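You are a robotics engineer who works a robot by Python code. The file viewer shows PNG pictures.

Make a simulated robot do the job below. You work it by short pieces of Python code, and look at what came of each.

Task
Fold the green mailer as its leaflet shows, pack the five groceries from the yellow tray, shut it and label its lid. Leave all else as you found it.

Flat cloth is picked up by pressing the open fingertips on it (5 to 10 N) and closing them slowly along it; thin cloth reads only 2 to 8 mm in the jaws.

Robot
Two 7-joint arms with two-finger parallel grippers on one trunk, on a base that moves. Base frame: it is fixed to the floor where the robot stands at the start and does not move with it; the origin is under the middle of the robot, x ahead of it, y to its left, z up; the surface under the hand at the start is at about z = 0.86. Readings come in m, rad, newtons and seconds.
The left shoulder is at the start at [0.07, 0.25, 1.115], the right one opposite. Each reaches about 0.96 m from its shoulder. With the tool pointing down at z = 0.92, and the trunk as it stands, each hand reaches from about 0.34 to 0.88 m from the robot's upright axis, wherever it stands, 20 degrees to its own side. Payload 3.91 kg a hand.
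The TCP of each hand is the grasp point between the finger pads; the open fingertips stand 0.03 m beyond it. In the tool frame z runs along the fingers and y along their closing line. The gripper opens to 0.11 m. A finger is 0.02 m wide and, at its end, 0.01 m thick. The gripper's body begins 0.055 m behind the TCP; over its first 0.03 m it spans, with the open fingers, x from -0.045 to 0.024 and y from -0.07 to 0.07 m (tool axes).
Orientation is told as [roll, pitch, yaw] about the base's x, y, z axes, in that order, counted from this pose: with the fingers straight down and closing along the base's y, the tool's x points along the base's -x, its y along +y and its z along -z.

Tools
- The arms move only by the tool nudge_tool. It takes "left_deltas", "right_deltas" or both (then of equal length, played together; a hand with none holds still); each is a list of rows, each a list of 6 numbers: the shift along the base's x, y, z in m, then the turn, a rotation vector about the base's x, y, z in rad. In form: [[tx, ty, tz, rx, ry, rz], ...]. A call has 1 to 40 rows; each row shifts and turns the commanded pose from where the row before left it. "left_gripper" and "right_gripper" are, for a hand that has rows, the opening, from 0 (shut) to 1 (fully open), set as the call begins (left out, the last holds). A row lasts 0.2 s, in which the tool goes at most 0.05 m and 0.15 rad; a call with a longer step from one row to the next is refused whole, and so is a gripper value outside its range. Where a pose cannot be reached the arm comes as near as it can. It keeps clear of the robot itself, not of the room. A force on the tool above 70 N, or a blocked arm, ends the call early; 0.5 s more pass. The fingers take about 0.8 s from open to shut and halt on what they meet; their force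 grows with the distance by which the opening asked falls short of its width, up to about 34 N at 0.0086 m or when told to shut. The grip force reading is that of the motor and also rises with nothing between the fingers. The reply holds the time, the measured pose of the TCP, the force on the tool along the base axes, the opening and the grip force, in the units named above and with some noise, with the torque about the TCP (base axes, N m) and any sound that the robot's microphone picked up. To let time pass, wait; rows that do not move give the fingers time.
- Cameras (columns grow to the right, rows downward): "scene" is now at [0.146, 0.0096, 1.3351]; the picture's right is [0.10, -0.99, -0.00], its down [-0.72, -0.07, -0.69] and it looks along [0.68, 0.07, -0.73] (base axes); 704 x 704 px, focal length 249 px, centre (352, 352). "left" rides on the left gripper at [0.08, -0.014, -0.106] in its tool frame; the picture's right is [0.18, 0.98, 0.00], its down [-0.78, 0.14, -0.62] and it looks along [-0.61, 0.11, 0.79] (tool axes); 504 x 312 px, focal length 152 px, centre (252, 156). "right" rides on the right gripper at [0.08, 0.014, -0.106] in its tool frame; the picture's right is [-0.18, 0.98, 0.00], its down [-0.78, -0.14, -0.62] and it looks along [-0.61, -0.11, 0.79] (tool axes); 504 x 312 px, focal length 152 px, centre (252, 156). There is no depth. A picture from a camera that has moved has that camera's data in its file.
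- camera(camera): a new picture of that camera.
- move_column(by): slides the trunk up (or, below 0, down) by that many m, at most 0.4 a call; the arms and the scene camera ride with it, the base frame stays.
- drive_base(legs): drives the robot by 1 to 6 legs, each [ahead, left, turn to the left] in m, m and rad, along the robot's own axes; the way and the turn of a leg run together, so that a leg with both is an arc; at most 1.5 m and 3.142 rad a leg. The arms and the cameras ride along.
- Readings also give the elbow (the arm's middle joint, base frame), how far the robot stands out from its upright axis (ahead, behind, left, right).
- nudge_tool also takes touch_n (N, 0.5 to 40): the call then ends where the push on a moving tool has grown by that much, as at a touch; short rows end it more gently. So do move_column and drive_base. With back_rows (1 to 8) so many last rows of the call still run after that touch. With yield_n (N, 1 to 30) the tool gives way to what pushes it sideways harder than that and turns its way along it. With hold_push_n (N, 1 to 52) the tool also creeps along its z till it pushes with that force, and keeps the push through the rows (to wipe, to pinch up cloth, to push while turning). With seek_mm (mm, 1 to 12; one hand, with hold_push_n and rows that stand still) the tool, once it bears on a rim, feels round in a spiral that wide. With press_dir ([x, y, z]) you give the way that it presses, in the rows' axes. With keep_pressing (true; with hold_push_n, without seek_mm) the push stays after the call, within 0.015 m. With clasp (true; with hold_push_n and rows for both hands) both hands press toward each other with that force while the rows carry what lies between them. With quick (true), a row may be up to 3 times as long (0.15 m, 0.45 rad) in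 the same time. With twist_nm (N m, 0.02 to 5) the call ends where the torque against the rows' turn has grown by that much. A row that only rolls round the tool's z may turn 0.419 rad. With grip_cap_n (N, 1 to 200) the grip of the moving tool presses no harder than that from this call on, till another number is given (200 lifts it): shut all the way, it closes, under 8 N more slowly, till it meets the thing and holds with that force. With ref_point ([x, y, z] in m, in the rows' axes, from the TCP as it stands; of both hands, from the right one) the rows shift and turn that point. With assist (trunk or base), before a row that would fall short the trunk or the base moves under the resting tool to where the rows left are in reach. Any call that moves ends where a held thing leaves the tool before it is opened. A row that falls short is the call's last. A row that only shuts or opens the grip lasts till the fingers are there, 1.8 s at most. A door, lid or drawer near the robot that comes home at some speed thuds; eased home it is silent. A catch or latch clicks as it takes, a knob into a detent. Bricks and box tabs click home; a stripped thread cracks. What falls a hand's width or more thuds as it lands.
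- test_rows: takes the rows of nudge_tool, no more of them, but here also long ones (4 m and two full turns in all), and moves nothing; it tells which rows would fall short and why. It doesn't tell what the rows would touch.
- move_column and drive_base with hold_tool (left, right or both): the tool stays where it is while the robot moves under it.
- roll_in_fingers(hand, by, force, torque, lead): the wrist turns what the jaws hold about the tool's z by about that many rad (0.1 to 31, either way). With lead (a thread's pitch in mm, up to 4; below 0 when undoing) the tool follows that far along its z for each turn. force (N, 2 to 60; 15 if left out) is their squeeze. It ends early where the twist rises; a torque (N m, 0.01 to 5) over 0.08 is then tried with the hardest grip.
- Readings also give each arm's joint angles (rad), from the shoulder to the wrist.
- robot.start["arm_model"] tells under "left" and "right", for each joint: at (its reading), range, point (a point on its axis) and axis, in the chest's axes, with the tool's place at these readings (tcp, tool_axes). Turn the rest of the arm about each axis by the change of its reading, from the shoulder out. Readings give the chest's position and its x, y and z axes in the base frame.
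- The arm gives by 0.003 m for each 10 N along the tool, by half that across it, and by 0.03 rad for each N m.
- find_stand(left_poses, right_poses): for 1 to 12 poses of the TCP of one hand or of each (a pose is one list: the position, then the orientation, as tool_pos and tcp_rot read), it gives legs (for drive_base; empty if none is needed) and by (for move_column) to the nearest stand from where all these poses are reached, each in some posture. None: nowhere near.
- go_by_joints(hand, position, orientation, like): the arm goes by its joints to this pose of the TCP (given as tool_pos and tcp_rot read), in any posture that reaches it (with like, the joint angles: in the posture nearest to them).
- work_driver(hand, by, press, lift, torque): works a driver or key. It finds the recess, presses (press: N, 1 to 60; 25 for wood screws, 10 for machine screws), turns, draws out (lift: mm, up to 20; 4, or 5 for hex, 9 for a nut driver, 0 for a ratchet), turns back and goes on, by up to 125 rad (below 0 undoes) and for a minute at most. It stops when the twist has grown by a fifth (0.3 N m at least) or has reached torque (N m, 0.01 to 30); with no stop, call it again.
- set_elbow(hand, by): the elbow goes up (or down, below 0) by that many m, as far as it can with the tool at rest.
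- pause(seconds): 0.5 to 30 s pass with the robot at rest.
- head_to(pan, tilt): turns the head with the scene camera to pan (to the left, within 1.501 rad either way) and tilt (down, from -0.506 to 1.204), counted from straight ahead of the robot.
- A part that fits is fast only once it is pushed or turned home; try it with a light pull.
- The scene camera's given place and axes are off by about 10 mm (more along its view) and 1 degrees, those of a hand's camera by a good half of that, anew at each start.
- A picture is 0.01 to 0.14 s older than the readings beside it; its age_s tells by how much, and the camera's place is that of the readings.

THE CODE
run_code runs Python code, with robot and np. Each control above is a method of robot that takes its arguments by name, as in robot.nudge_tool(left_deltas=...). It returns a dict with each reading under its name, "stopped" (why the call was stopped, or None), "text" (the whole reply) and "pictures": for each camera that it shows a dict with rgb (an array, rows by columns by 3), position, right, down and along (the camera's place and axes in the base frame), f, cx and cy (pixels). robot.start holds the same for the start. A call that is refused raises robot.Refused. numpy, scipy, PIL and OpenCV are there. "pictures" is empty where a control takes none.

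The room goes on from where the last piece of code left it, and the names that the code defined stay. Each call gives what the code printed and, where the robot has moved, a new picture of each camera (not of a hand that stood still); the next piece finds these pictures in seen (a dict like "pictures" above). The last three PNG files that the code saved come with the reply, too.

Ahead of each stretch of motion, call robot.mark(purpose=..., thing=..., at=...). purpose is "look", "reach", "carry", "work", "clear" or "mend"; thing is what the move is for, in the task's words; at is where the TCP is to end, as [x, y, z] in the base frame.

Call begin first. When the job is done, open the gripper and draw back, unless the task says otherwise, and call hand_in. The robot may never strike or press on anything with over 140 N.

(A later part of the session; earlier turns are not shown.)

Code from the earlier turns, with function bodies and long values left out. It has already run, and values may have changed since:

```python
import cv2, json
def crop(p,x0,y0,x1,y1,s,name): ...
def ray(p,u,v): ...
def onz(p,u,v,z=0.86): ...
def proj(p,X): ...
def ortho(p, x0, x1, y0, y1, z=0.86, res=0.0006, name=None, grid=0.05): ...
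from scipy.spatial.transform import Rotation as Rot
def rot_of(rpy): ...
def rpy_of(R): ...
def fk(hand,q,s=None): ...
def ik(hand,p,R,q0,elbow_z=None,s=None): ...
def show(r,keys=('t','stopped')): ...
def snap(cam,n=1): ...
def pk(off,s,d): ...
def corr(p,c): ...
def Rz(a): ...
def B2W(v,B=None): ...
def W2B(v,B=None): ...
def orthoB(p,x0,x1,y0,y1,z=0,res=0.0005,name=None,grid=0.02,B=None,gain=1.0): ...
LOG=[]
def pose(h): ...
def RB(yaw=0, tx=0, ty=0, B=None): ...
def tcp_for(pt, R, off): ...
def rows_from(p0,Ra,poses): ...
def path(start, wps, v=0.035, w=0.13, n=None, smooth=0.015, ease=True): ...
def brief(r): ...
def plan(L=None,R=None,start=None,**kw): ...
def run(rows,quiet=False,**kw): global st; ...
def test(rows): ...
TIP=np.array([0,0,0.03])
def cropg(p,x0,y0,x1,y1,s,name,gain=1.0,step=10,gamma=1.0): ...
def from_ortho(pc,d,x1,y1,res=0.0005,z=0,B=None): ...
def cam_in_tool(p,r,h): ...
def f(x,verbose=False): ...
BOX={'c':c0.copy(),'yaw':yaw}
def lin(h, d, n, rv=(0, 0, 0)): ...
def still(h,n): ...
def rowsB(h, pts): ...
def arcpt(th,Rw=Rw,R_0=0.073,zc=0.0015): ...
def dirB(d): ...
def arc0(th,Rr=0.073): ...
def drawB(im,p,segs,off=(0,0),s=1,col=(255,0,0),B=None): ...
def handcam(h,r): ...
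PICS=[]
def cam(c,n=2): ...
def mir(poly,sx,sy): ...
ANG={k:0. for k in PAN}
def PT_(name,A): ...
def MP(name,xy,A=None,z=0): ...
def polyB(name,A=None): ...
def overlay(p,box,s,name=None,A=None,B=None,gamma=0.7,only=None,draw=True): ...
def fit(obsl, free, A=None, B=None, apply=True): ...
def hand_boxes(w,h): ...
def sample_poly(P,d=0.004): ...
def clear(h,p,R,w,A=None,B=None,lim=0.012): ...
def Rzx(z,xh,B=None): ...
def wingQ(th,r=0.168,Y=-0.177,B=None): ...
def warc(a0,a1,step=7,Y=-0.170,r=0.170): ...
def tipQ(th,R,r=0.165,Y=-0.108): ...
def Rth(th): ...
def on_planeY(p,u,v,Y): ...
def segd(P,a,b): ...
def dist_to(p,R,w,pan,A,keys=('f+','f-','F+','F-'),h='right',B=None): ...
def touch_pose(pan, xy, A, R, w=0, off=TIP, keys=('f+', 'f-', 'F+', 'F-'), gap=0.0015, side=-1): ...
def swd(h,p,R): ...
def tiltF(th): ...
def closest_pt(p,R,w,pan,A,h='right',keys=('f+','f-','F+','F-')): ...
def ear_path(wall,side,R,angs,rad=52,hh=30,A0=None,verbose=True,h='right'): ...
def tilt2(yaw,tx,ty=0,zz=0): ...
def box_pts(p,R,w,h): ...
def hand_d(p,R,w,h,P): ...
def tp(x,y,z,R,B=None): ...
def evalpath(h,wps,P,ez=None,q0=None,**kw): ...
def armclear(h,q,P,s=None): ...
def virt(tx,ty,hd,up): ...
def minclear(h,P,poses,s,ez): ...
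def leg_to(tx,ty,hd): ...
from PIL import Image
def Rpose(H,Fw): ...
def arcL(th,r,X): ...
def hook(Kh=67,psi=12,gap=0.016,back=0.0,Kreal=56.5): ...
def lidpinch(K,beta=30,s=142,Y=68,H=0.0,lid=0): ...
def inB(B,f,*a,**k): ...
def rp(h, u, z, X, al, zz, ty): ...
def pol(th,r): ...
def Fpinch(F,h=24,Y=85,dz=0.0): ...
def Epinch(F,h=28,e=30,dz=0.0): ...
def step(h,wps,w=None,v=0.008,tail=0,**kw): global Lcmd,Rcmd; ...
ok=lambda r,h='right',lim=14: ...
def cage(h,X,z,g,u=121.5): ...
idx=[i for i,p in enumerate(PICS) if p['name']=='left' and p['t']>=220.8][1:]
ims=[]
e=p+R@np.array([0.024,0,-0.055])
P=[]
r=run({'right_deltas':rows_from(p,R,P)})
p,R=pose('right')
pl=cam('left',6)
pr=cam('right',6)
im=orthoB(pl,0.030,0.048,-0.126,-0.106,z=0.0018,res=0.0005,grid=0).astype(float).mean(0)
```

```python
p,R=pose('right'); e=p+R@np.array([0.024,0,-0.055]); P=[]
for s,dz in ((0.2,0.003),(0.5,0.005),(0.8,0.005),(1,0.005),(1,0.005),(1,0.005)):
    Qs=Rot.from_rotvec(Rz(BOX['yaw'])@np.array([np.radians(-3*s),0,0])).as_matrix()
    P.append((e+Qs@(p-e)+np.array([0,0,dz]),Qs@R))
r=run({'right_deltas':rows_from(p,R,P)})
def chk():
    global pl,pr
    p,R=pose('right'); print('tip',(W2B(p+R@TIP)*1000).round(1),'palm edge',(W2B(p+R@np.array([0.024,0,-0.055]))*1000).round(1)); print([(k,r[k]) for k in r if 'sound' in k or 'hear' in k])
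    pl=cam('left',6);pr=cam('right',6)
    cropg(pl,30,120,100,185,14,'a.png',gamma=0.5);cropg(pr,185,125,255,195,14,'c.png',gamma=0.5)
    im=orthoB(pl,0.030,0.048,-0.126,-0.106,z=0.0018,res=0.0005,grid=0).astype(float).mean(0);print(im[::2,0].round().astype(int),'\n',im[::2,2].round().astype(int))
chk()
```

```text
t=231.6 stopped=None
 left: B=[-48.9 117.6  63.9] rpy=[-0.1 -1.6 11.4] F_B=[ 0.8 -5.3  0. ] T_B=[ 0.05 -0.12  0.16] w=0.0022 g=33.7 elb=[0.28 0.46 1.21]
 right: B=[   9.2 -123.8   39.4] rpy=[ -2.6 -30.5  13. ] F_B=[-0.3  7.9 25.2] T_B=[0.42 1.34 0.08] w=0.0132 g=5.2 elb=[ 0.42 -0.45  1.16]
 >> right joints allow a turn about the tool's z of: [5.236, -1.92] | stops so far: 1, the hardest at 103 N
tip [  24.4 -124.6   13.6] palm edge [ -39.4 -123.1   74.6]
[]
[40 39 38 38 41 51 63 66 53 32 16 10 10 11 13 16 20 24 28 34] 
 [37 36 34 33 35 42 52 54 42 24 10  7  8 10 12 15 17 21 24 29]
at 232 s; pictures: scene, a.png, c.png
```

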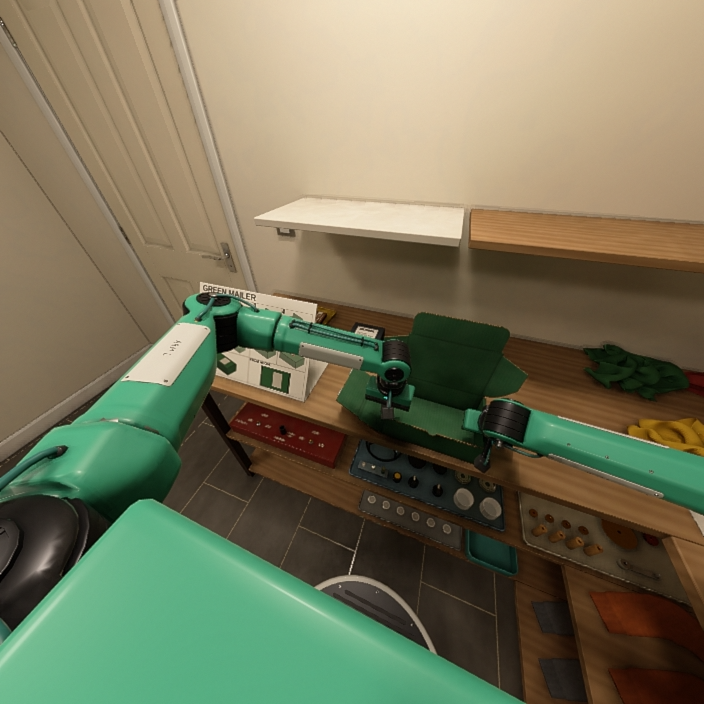

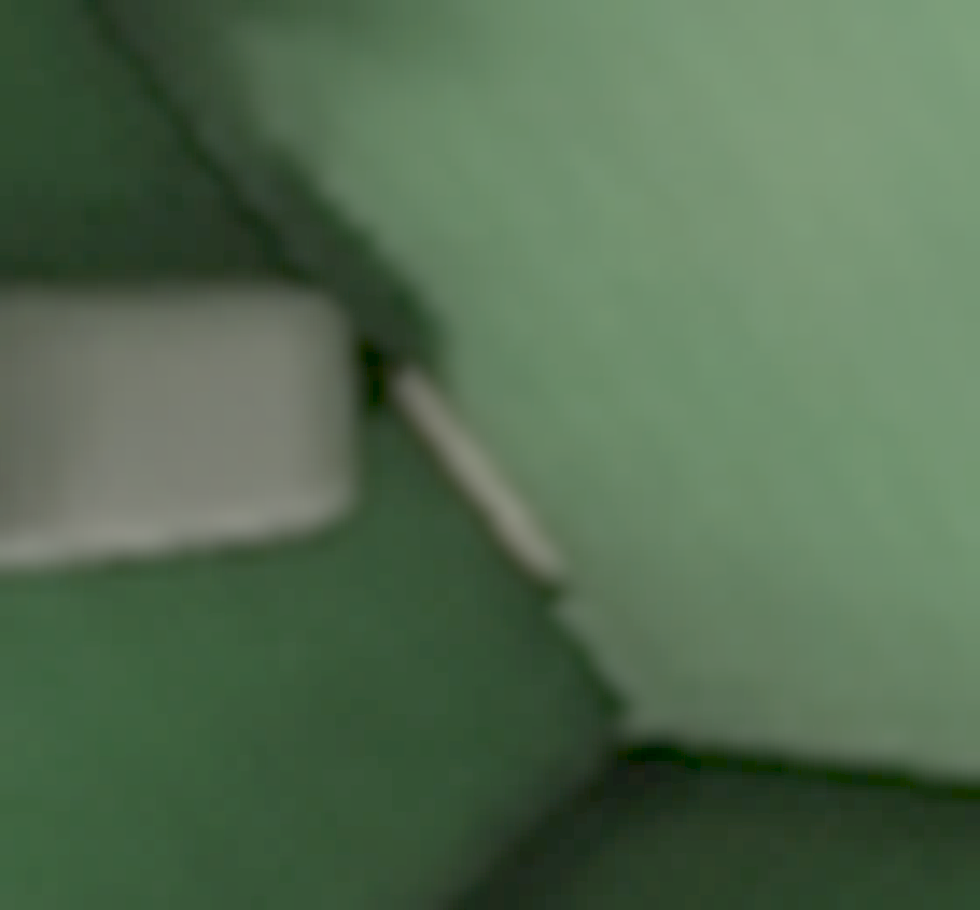

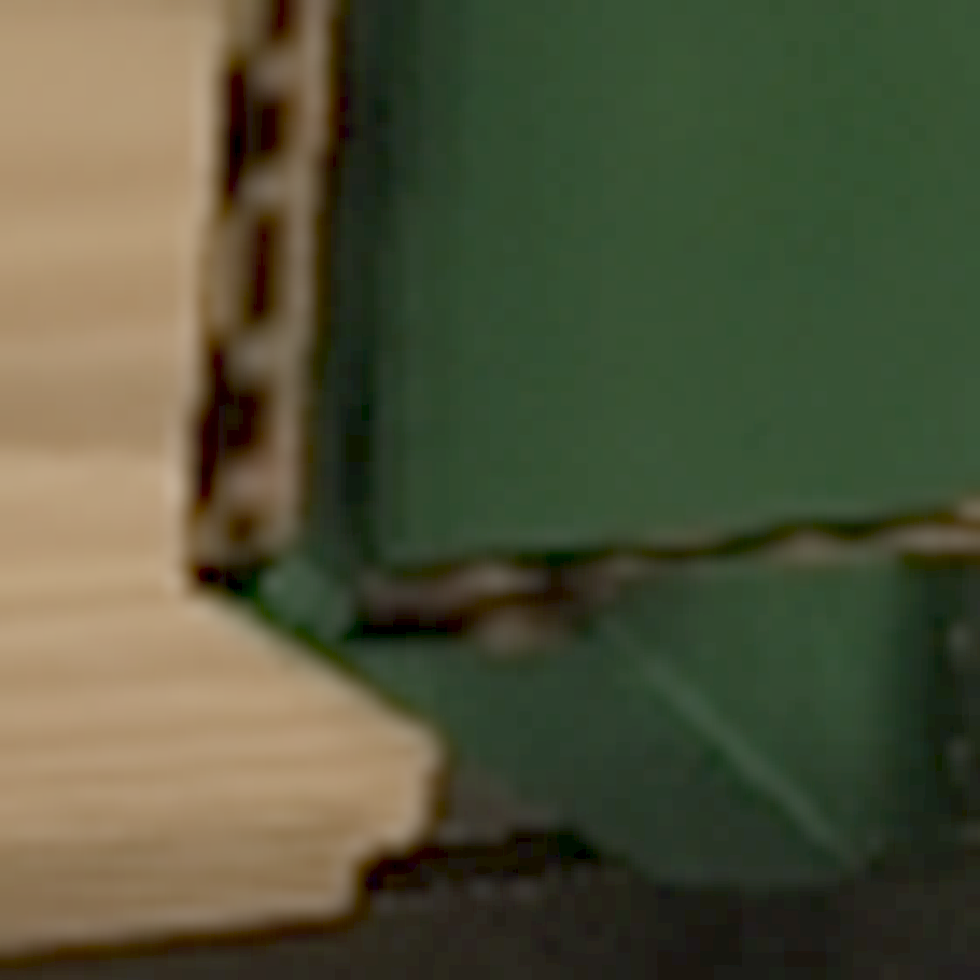

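```python
r=run(still('right',5),right_gripper=0.0); chk()
```

```text
t=233.0 stopped=None
 left: B=[-47.4 117.8  64.6] rpy=[-0.1 -1.7 11.4] F_B=[ 3.6 -5.3  0.5] T_B=[0.04 0.   0.13] w=0.0022 g=34.0 elb=[0.28 0.46 1.21]
 right: B=[   7.3 -121.9   38.2] rpy=[ -1.6 -30.5  12.4] F_B=[-0.5  9.6 25.3] T_B=[0.92 1.62 0.21] w=0.0094 g=34.1 elb=[ 0.42 -0.45  1.16]
 >> right joints allow a turn about the tool's z of: [5.236, -1.92] | stops so far: 1, the hardest at 103 N
tip [  22.5 -122.3   12.4] palm edge [ -41.3 -121.6   73.5]
[]
[40 40 39 38 38 40 48 62 71 63 42 22 11  9 10 11 13 17 22 26] 
 [38 37 36 35 34 34 40 52 59 52 33 15  7  7  8 10 12 16 19 23]
at 233 s; pictures: scene, right, a.png, c.png
```

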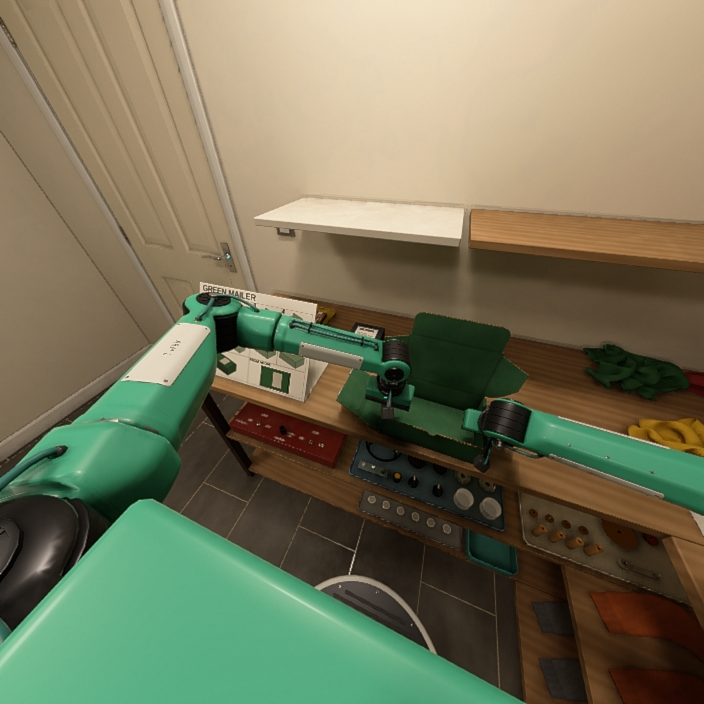

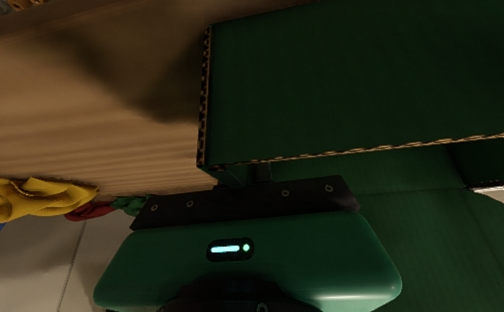

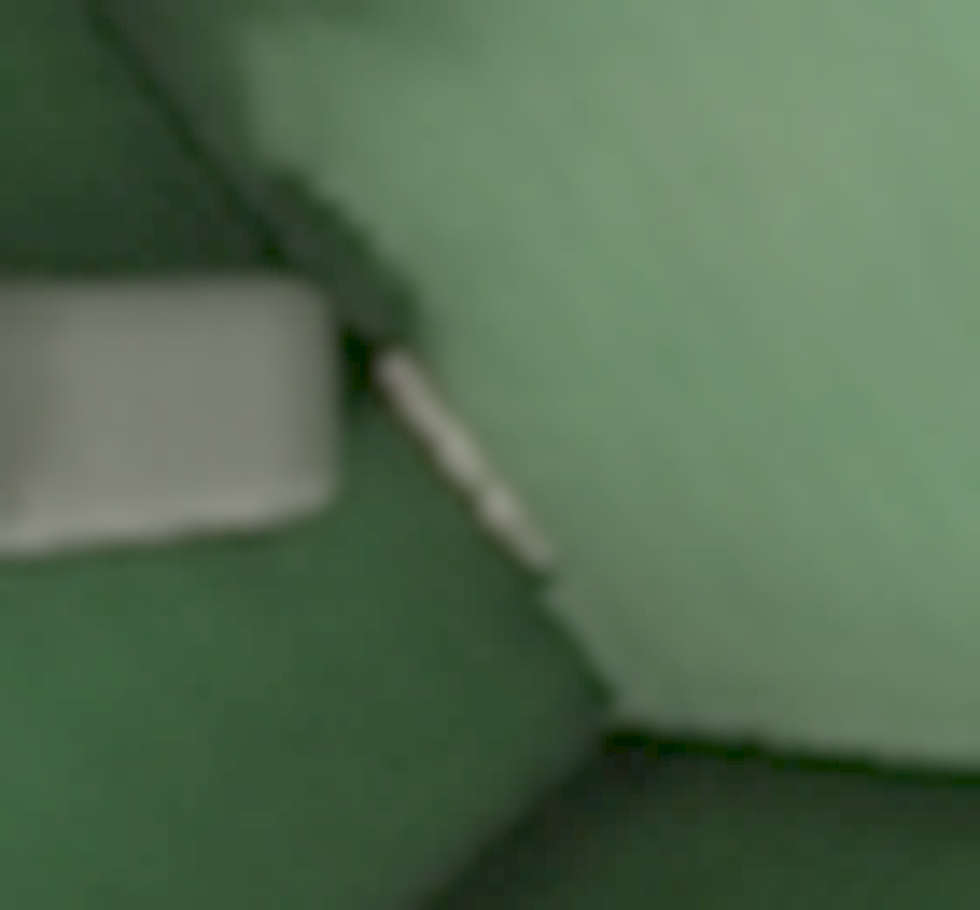

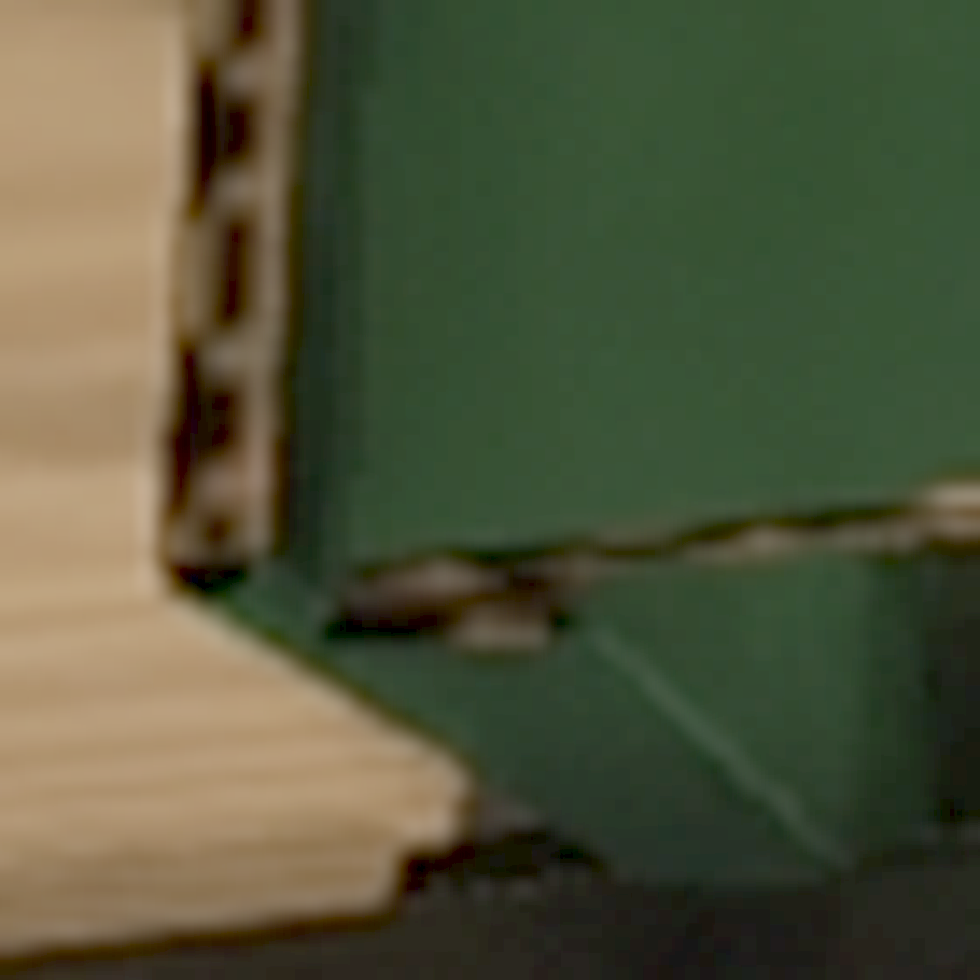

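```python
pr=cam('right',12)
print('cam',(W2B(pr['position'])*1000).round(1))
def orthoX(p,X,y0,y1,z0,z1,res=0.00004,gamma=0.5,grid=0.002):
    H=int((z1-z0)/res);Wd=int((y1-y0)/res)
    Z,Y=np.meshgrid(z1-(np.arange(H)+.5)*res,y1-(np.arange(Wd)+.5)*res,indexing='ij')
    D=np.stack([np.full_like(Y,X),Y,Z],-1)@Rz(BOX['yaw']).T+BOX['c']-np.array(p['position']); zz=D@np.array(p['along'])
    u=p['cx']+p['f']*(D@np.array(p['right']))/zz; v=p['cy']+p['f']*(D@np.array(p['down']))/zz
    im=cv2.remap(np.asarray(p['rgb']).astype(np.float32),(u-0.5).astype(np.float32),(v-0.5).astype(np.float32),cv2.INTER_CUBIC)
    im=np.ascontiguousarray((255*(np.clip(im,0,255)/255)**gamma).astype(np.uint8))
    for gz in np.arange(np.ceil(z0/grid)*grid,z1,grid):
        r_=int((z1-gz)/res); cv2.putText(im,f'{gz*1000:.0f}',(2,r_+4),cv2.FONT_HERSHEY_SIMPLEX,0.38,(255,255,0),1)
        for gy in np.arange(np.ceil(y0/grid)*grid,y1,grid): cv2.circle(im,(int((y1-gy)/res),r_),1,(255,255,0),-1)
    for gy in np.arange(np.ceil(y0/grid)*grid,y1,grid): cv2.putText(im,f'{-gy*1000:.0f}',(int((y1-gy)/res)-10,12),cv2.FONT_HERSHEY_SIMPLEX,0.33,(255,255,0),1)
    return im
Image.fromarray(np.hstack([orthoX(pr,-0.076,-0.134,-0.108,0.062,0.086),orthoX(PICS[109],-0.076,-0.134,-0.108,0.062,0.086)])).save('a.png')
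Image.fromarray(orthoX(pr,-0.081,-0.140,-0.100,-0.006,0.084,res=0.0001,grid=0.005)).save('b.png')
ps=cam('scene',6);pl=cam('left',4)
overlay(ps,(370,295,540,475),5,'c.png',only=['K','lid','tuck','wL','wR','base','F'])
```

```text
cam [-121.1 -103.5   92.1]
at 233 s; pictures: a.png, b.png, c.png
```

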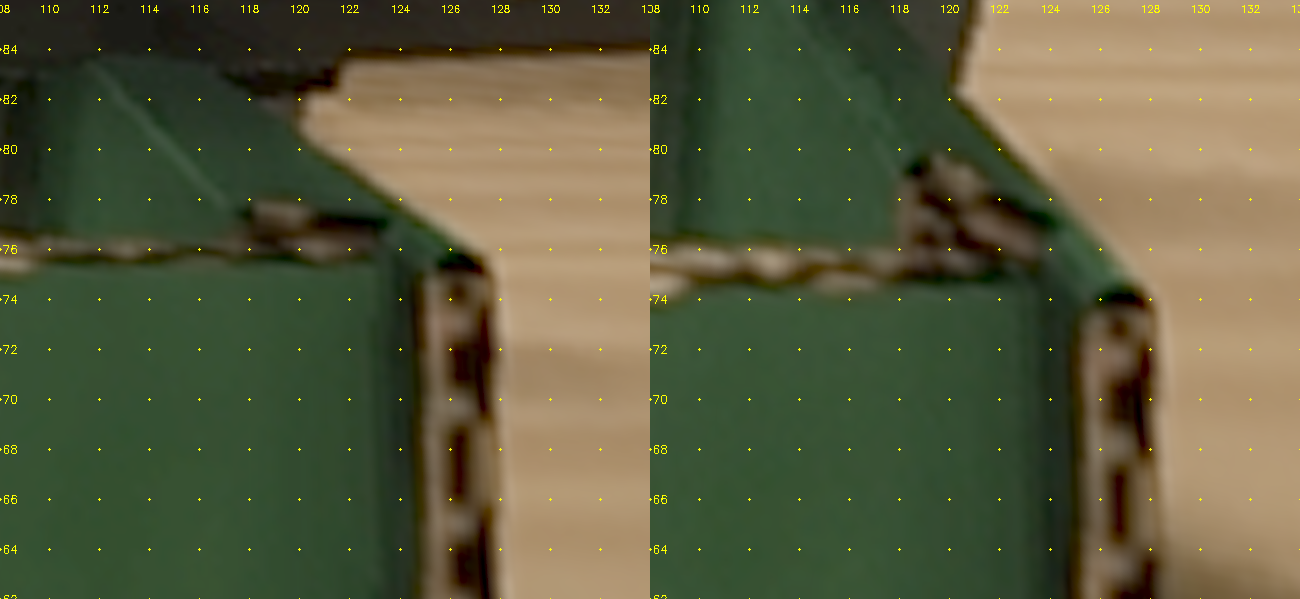

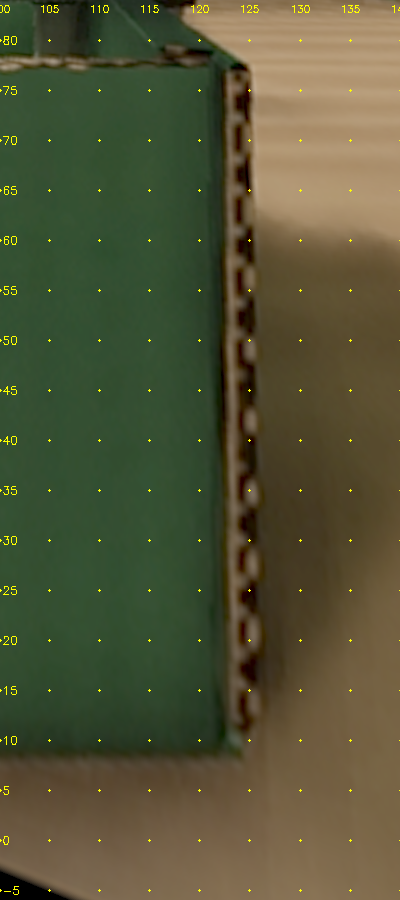

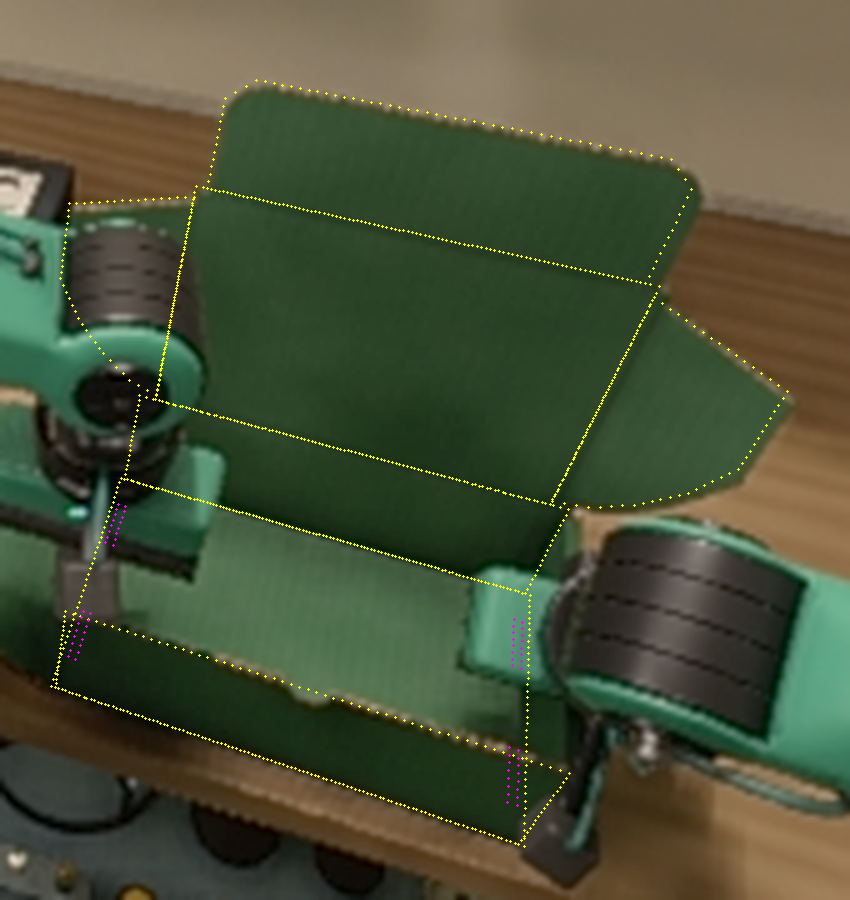

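```python
print(sorted({l.split(':')[0] for x in LOG for l in x['text'].split('\n')}))
Bt=dict(c=B2W([0,-0.003,0]),yaw=BOX['yaw']); ANG.update(K=88,F=90,eFL=80,eKL=78,sL=34,pR=84,iR=96,lid=0)
RK=RB(0,0,-18)
wK=[tp(-0.02,0.123,0.038,RB(0,0,-8)),tp(0.040,0.1195,0.036,RK)]
for p,R in path(pose('left'),wK,v=0.02): print((W2B(p+R@TIP)*1000).round(),clear('left',p,R,0.048,ANG,Bt,lim=0.012))
test(plan(L=wK))
```

```text
['chest axes', 'chest position', 'head pan, tilt', "left joints allow a turn about the tool's z of", 'left_elbow', 'left_finger_force', 'left_ft_force', 'left_gripper_width', 'left_joint angles', 'left_mean force', 'left_still pressing with', 'left_tcp_rot', 'left_tool_pos', 'left_torque', "right joints allow a turn about the tool's z of", 'right_elbow', 'right_finger_force', 'right_ft_force', 'right_gripper_width', 'right_joint angles', 'right_mean force', 'right_still pressing with', 'right_tcp_rot', 'right_tool_pos', 'right_torque', 'robot x, y, heading', 'stands out', 'stopped in row 4 (left hand)', 'stopped in row 5 (left hand)', 'stopped in row 5 (right hand)', 'stopped in row 7 (left hand)', 'stopped in row 7 (right hand)', 'stopped in row 9 (right hand)', 'stops so far', 't', 'trunk travel left (down, up)']
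[-36. 120.  36.] {'f+:sL': 10}
[-14. 122.  37.] {'f+:sL': 10}
[  8. 121.  37.] {'f+:sL': 9}
[ 29. 120.  36.] {'f+:eKL': 12, 'F+:eKL': 11, 'f+:sL': 9}
[ 40. 120.  36.] {'f+:sL': 9}
{'left_deltas': 4} every row is in reach
at 233 s; pictures: scene
```

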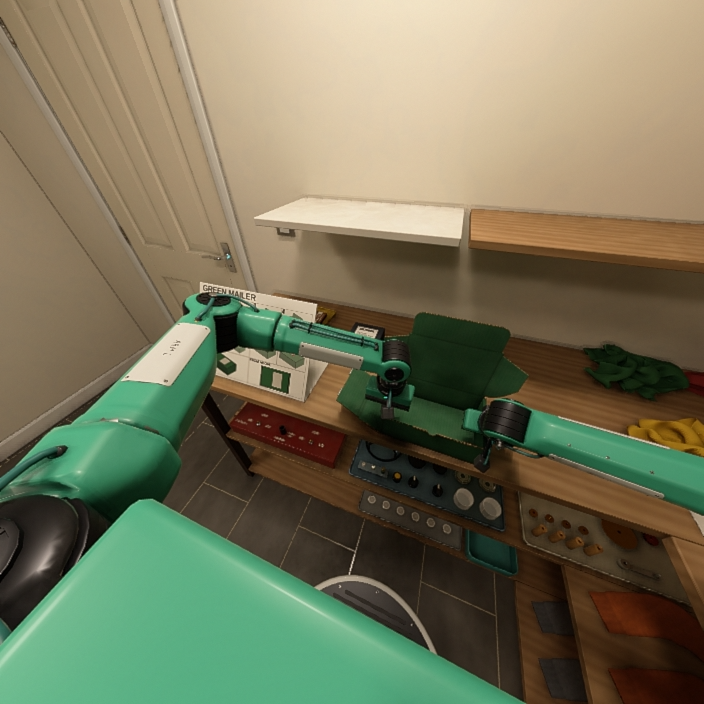

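```python
def rot_about(h,pt,rvB,n,d=(0,0,0),tail=0):
    p,R=pose(h); P=[]
    for s in np.linspace(0,1,n+1)[1:]:
        Q=Rot.from_rotvec(Rz(BOX['yaw'])@np.radians(rvB)*s).as_matrix(); P.append((pt+Q@(p-pt)+Rz(BOX['yaw'])@np.array(d)*s,Q@R))
    return rows_from(p,R,P)+[[0.]*6]*tail
p,R=pose('right')
rows={'right_deltas':rot_about('right',p+R@np.array([0.024,0,-0.055]),[1.2,0,0],3,d=(0,0.001,-0.002),tail=2),
      'left_deltas':rot_about('left',B2W([-0.079,0.118,0]),[0,2.5,0],3,d=(0,-0.002,0),tail=2)}
r=run(rows,right_gripper=0.0112/0.11); chk()
```

```text
t=234.1 stopped=None
 left: B=[-47.  117.5  64.5] rpy=[-0.1 -0.2 11. ] F_B=[-0.5  1.7  2.5] T_B=[ 0.05 -0.64 -0.02] w=0.0022 g=34.2 elb=[0.28 0.46 1.21]
 right: B=[   7.  -123.    39.2] rpy=[ -1.6 -30.8  12.1] F_B=[ 0.5  2.8 32.4] T_B=[ 0.12  1.54 -0.02] w=0.0116 g=1.3 elb=[ 0.42 -0.45  1.15]
 >> left joints allow a turn about the tool's z of: [4.189, -1.745] | right joints allow a turn about the tool's z of: [5.236, -1.92] | stops so far: 1, the hardest at 103 N
tip [  22.3 -123.5   13.5] palm edge [ -41.8 -122.4   74.2]
[]
[41 41 41 40 39 38 37 42 54 65 62 43 24 13 10 11 11 13 16 20] 
 [39 38 38 37 36 34 32 35 45 55 51 34 17  9  8 10 10 12 15 18]
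at 234 s; pictures: scene, a.png, c.png
```

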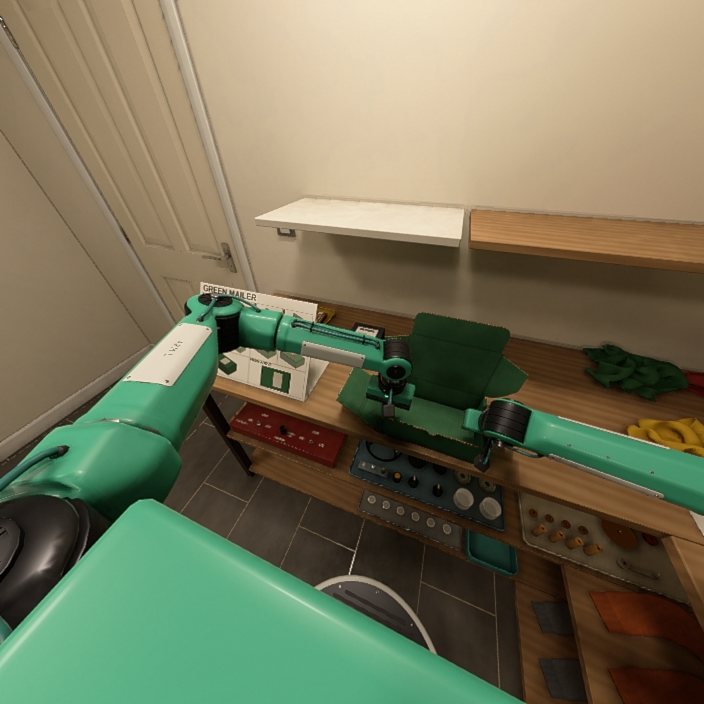

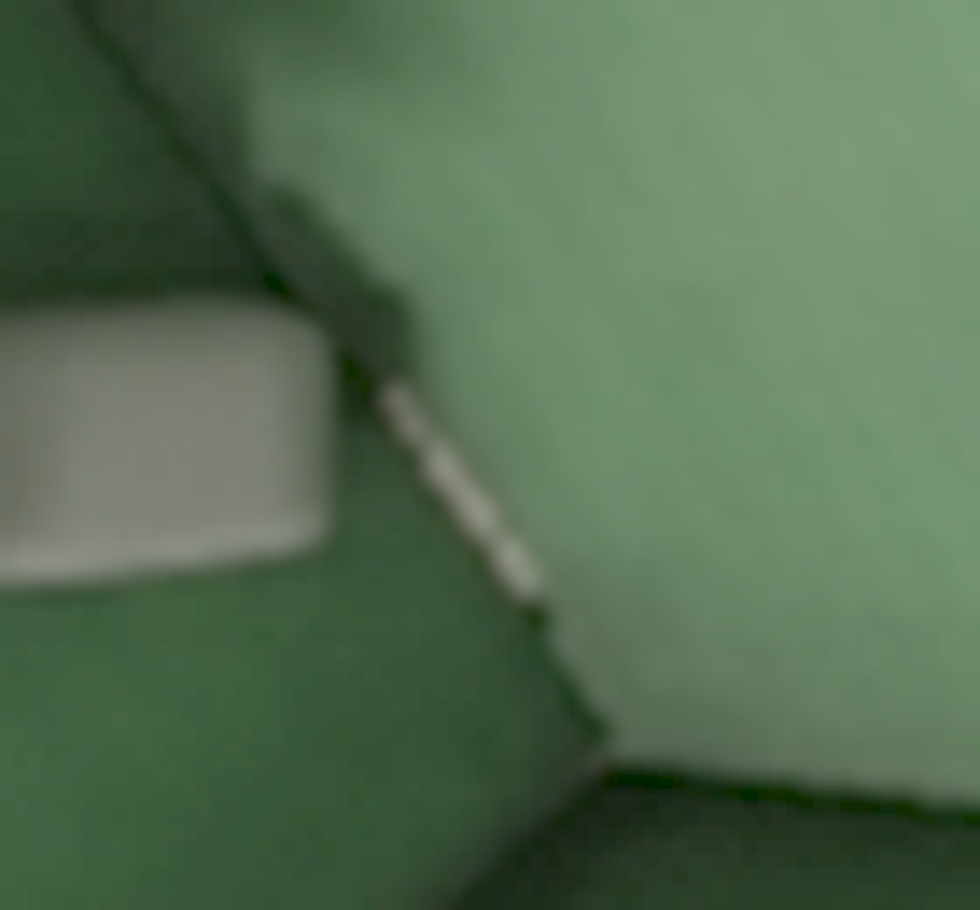

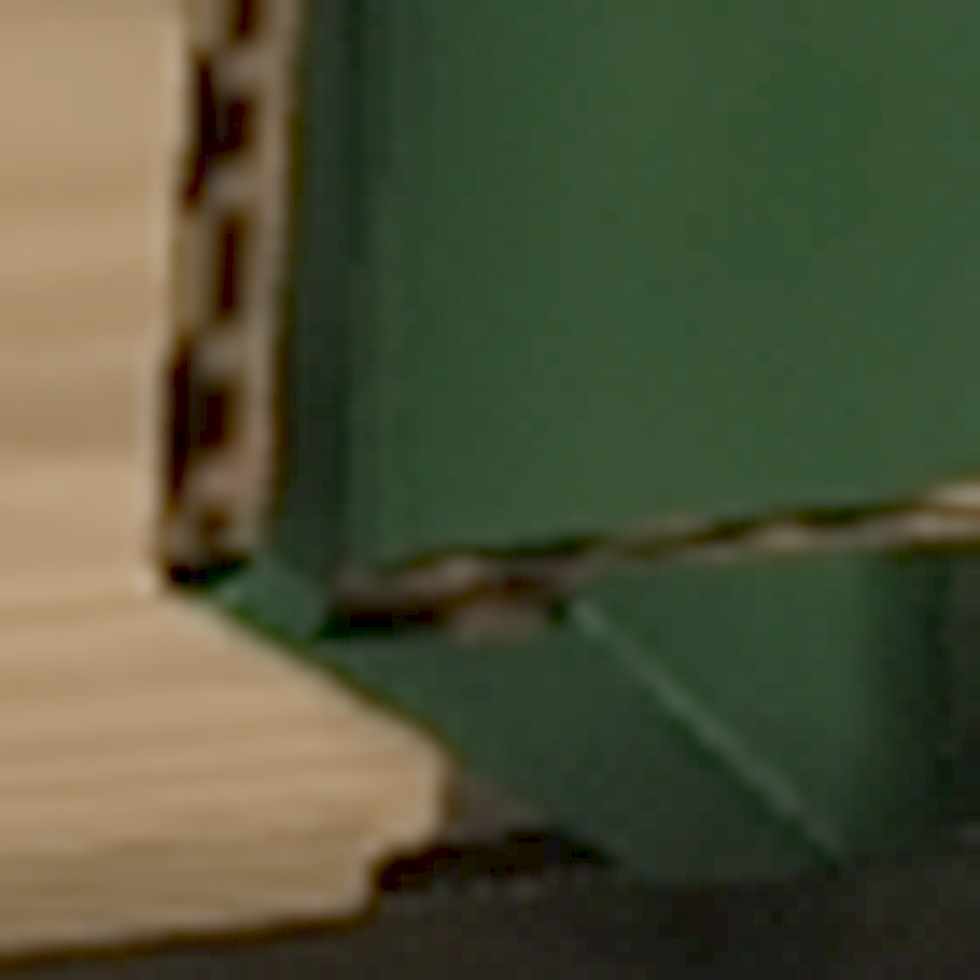

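```python
p,R=pose('right'); foot=p+R@np.array([0,0.0058,0.03])
P=[]
for s,dz in((0.0,0.006),(0.3,0.0115),(0.7,0.0125),(1,0.0125),(1,0.0125)):
    Q=Rot.from_rotvec(Rz(BOX['yaw'])@np.radians([-6.2*s,0,0])).as_matrix()
    P.append((foot+Q@(p-foot)+Q@R@np.array([0,-0.0035*min(1,s*2),0])+[0,0,dz],Q@R))
robot.mark(purpose='mend',thing='right inner wall of the green mailer',at=[float(a) for a in P[-1][0]-[0,0,0.013]])
r=run({'right_deltas':rows_from(p,R,P)},right_gripper=0.016/0.11); chk()
```

```text
t=235.2 stopped=None
 left: B=[-45.6 117.2  64. ] rpy=[ 0.1  0.1 11.1] F_B=[ 0.8 -1.4  2.4] T_B=[ 0.02 -0.51  0.02] w=0.0022 g=34.6 elb=[0.28 0.46 1.21]
 right: B=[   8.5 -124.6   41. ] rpy=[ -8.7 -31.5  16.1] F_B=[-1.9  4.3  4.6] T_B=[0.29 0.48 0.14] w=0.0166 g=3.8 elb=[ 0.42 -0.43  1.16]
 >> right joints allow a turn about the tool's z of: [5.236, -1.745] | stops so far: 1, the hardest at 103 N
tip [  24.4 -127.7   15.8] palm edge [ -40.9 -120.7   74.8]
[]
[42 40 40 40 40 40 39 38 40 47 60 66 56 34 17 11 11 11 11 12] 
 [40 38 38 38 37 37 36 34 35 40 51 56 46 27 12  8  9 10 10 11]
at 235 s; pictures: scene, right, a.png, c.png
```

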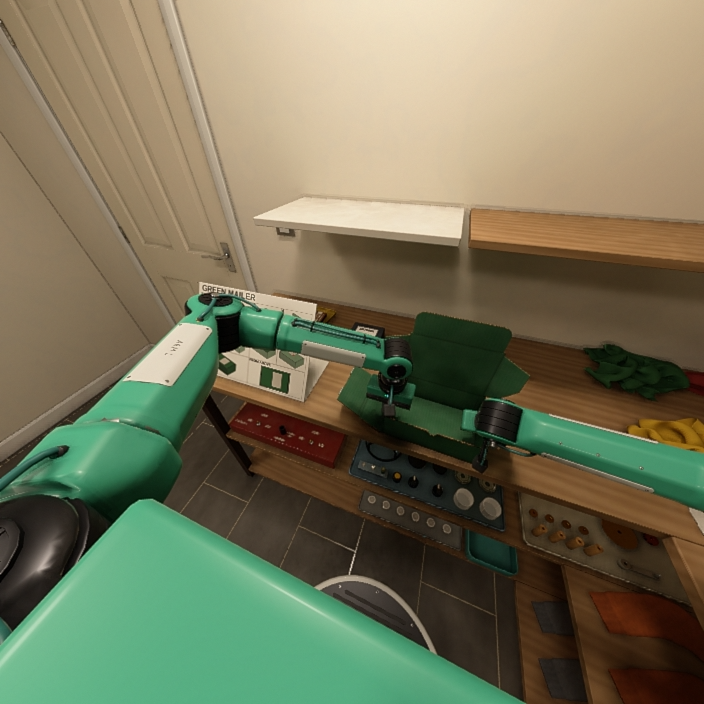

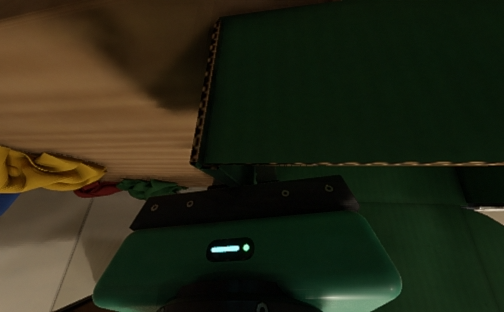

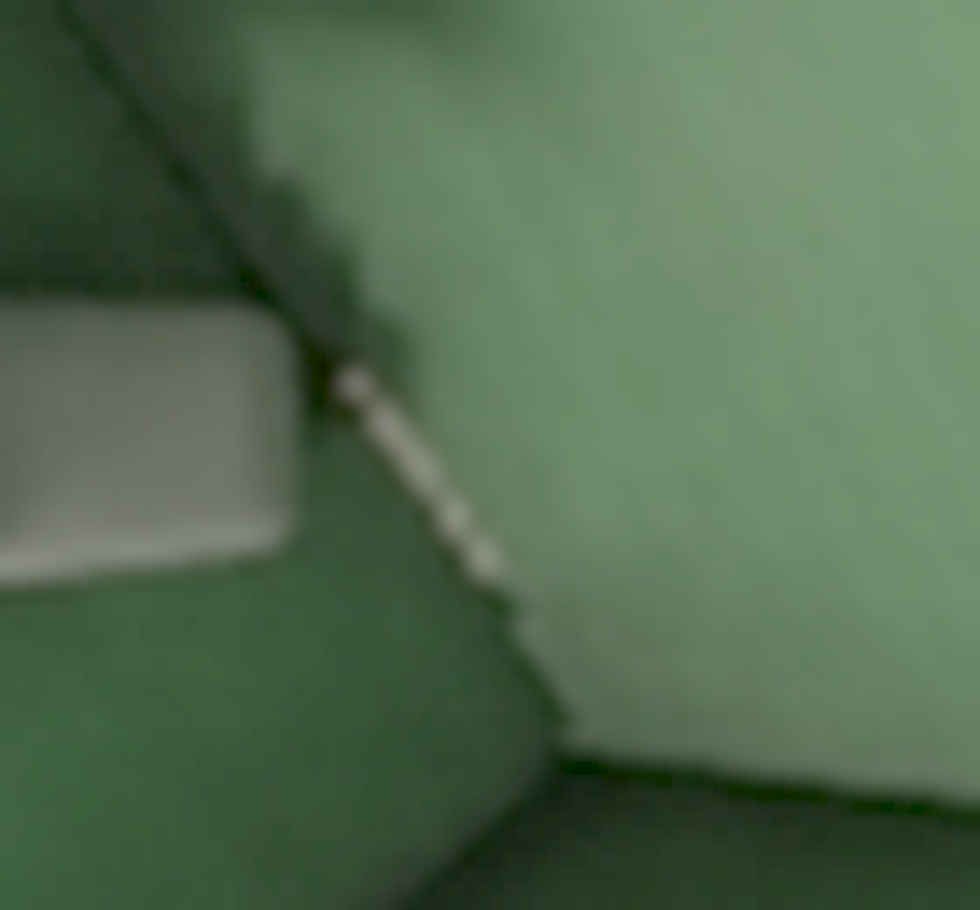

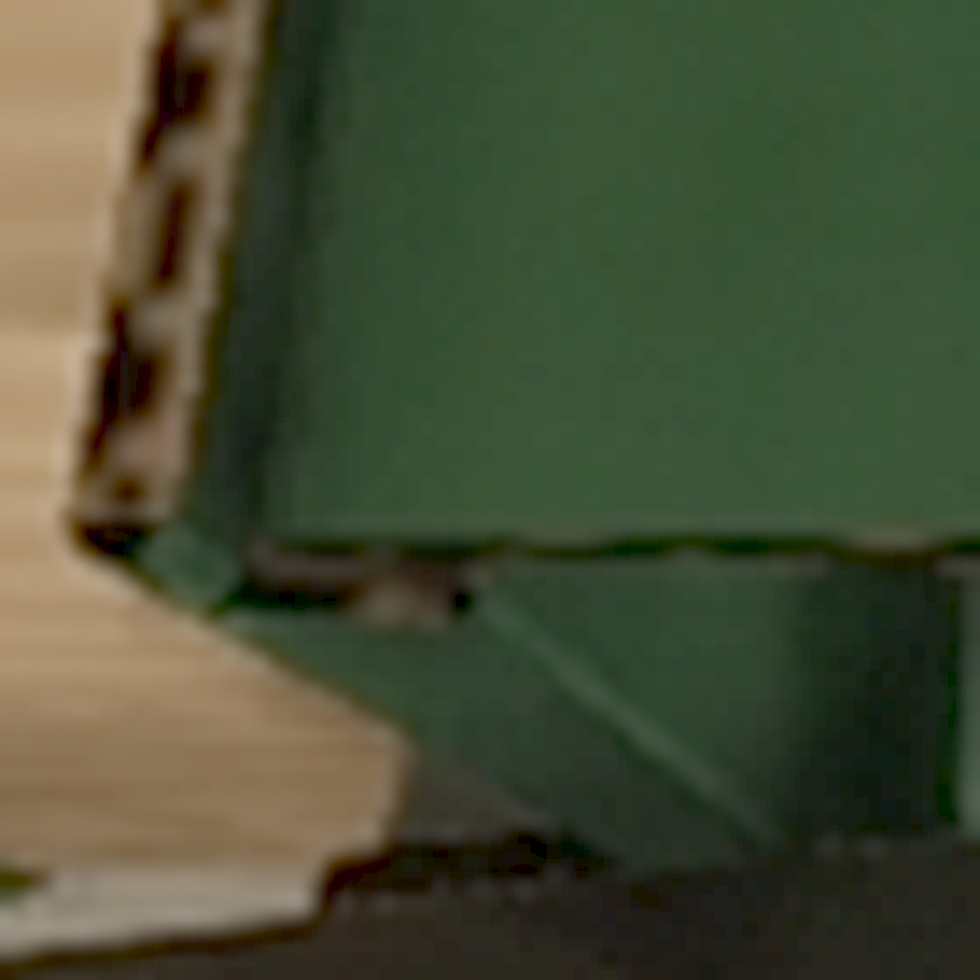

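```python
rows=lin('right',[0,0,-0.0125],6); rows['right_deltas']+=[[0.]*6]*2
r=run(rows); chk()
```

```text
t=236.9 stopped=None
 left: B=[-45.7 117.   64. ] rpy=[ 0.1  0.1 11.1] F_B=[ 4.5 -1.6  3.4] T_B=[ 0.01 -0.33  0.06] w=0.0022 g=34.1 elb=[0.28 0.46 1.21]
 right: B=[   8.3 -124.5   38.5] rpy=[ -8.4 -31.2  15.9] F_B=[-0.9  1.4 30.9] T_B=[0.36 1.19 0.15] w=0.0164 g=2.8 elb=[ 0.42 -0.43  1.16]
 >> right joints allow a turn about the tool's z of: [5.236, -1.745] | stops so far: 1, the hardest at 103 N
tip [  24.  -127.5   13.2] palm edge [ -40.9 -120.8   72.6]
[]
[42 41 41 41 40 40 39 39 40 44 48 46 35 20 11  9 11 13 16 19] 
 [40 39 39 38 38 38 37 36 36 40 43 41 29 15  8  8 10 12 14 17]
at 237 s; pictures: scene, a.png, c.png
```

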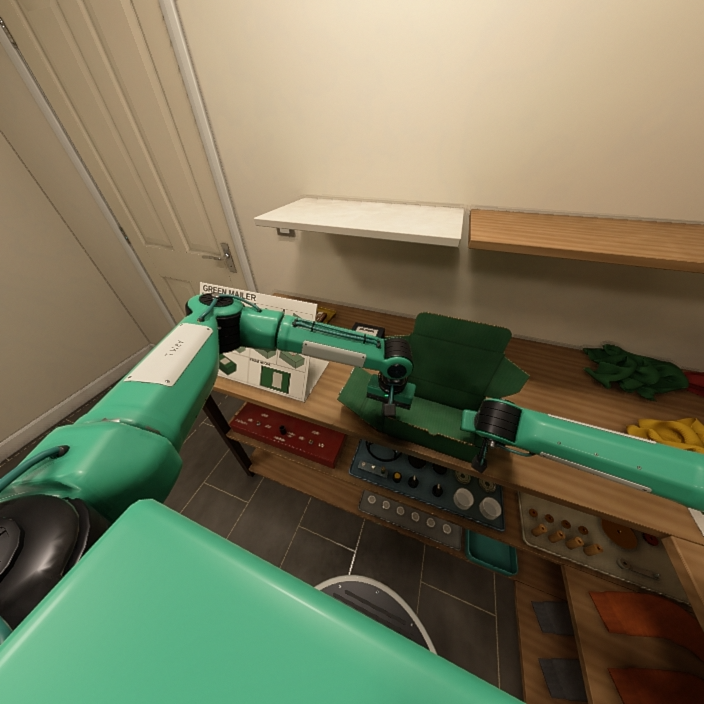

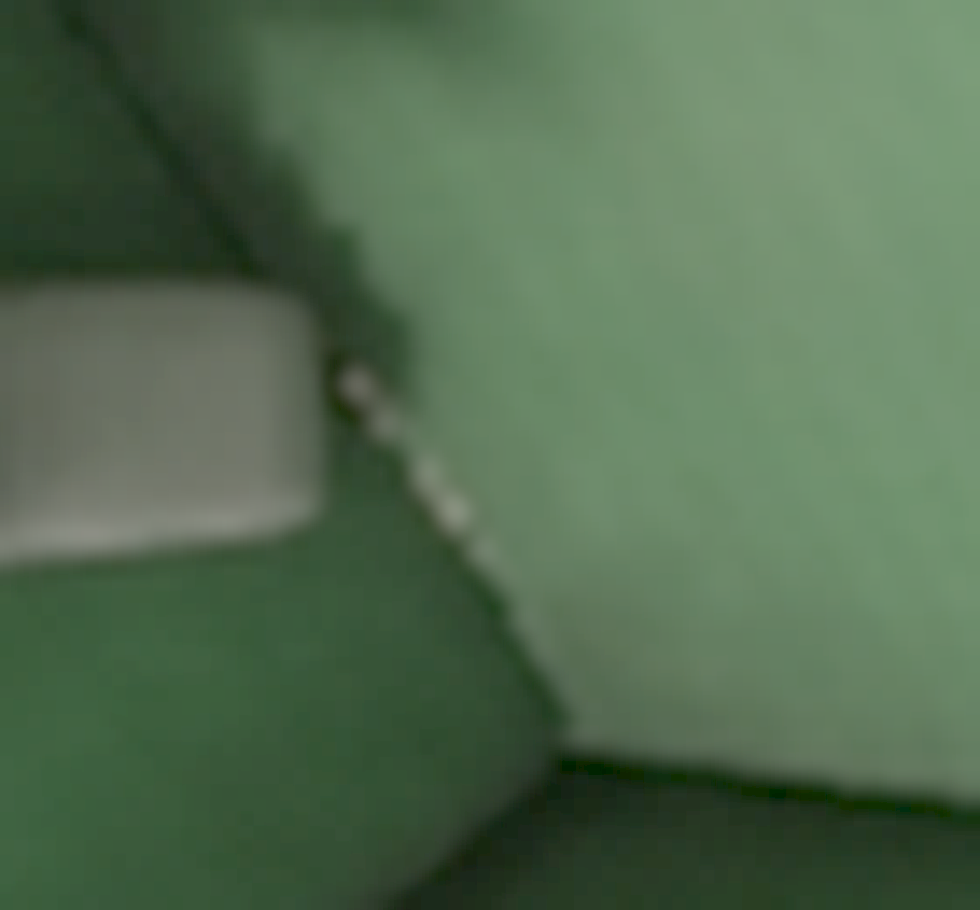

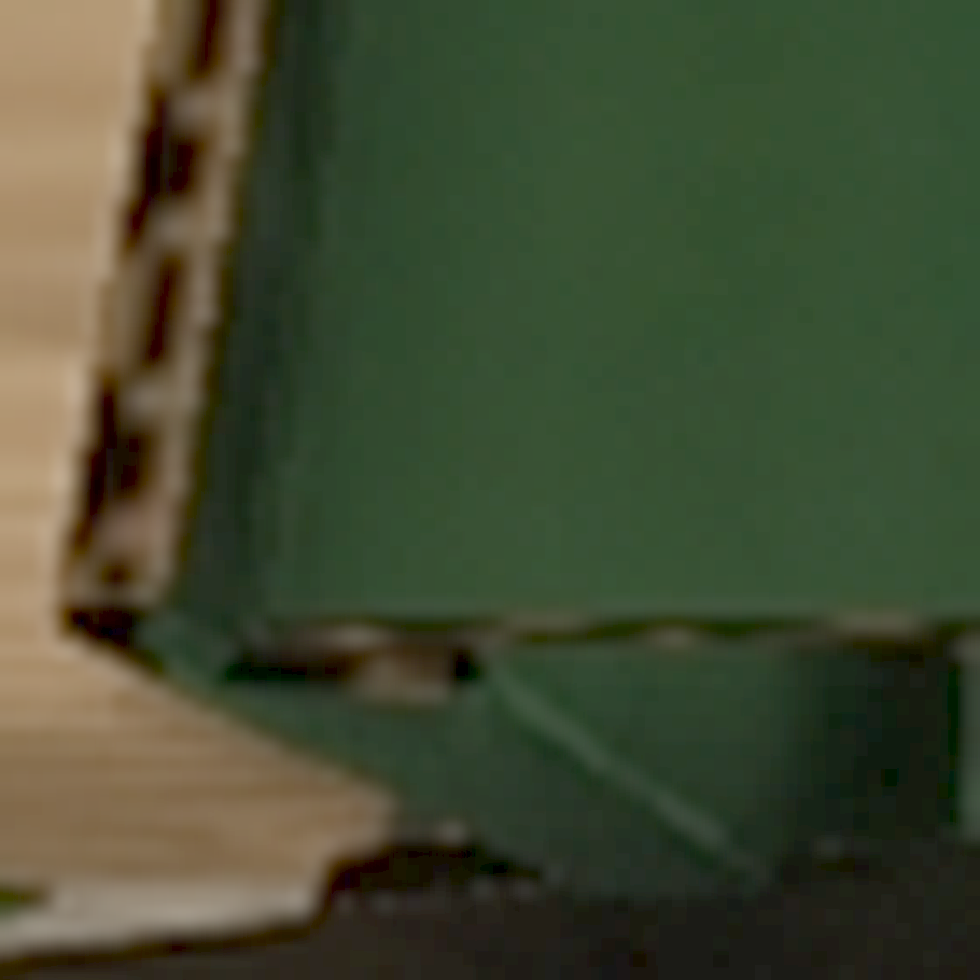

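```python
rows=lin('right',[0,0,-0.006],3); rows['right_deltas']+=[[0.]*6]*3
r=run(rows); chk()
q=robot.camera(camera='left'); print(q['text'])
```

```text
t=238.2 stopped=None
 left: B=[-45.9 117.   64. ] rpy=[ 0.1  0.1 11.1] F_B=[ 4.9 -1.   2.5] T_B=[ 0.03 -0.28  0.07] w=0.0022 g=33.9 elb=[0.28 0.46 1.21]
 right: B=[   8.6 -126.2   37.8] rpy=[ -8.2 -30.4  15.8] F_B=[-0.5 -1.4 42.7] T_B=[0.33 2.13 0.08] w=0.0168 g=3.2 elb=[ 0.42 -0.43  1.16]
 >> right joints allow a turn about the tool's z of: [5.061, -1.745] | stops so far: 1, the hardest at 103 N
tip [  23.9 -129.2   12.2] palm edge [ -40.1 -122.5   72.7]
[]
[43 42 41 41 41 41 40 39 40 41 37 27 16  9  9 11 15 18 22 26] 
 [41 40 39 39 39 38 38 37 38 39 36 26 15  8  8 10 13 16 19 23]
taken
at 238 s; pictures: scene, a.png, c.png
```

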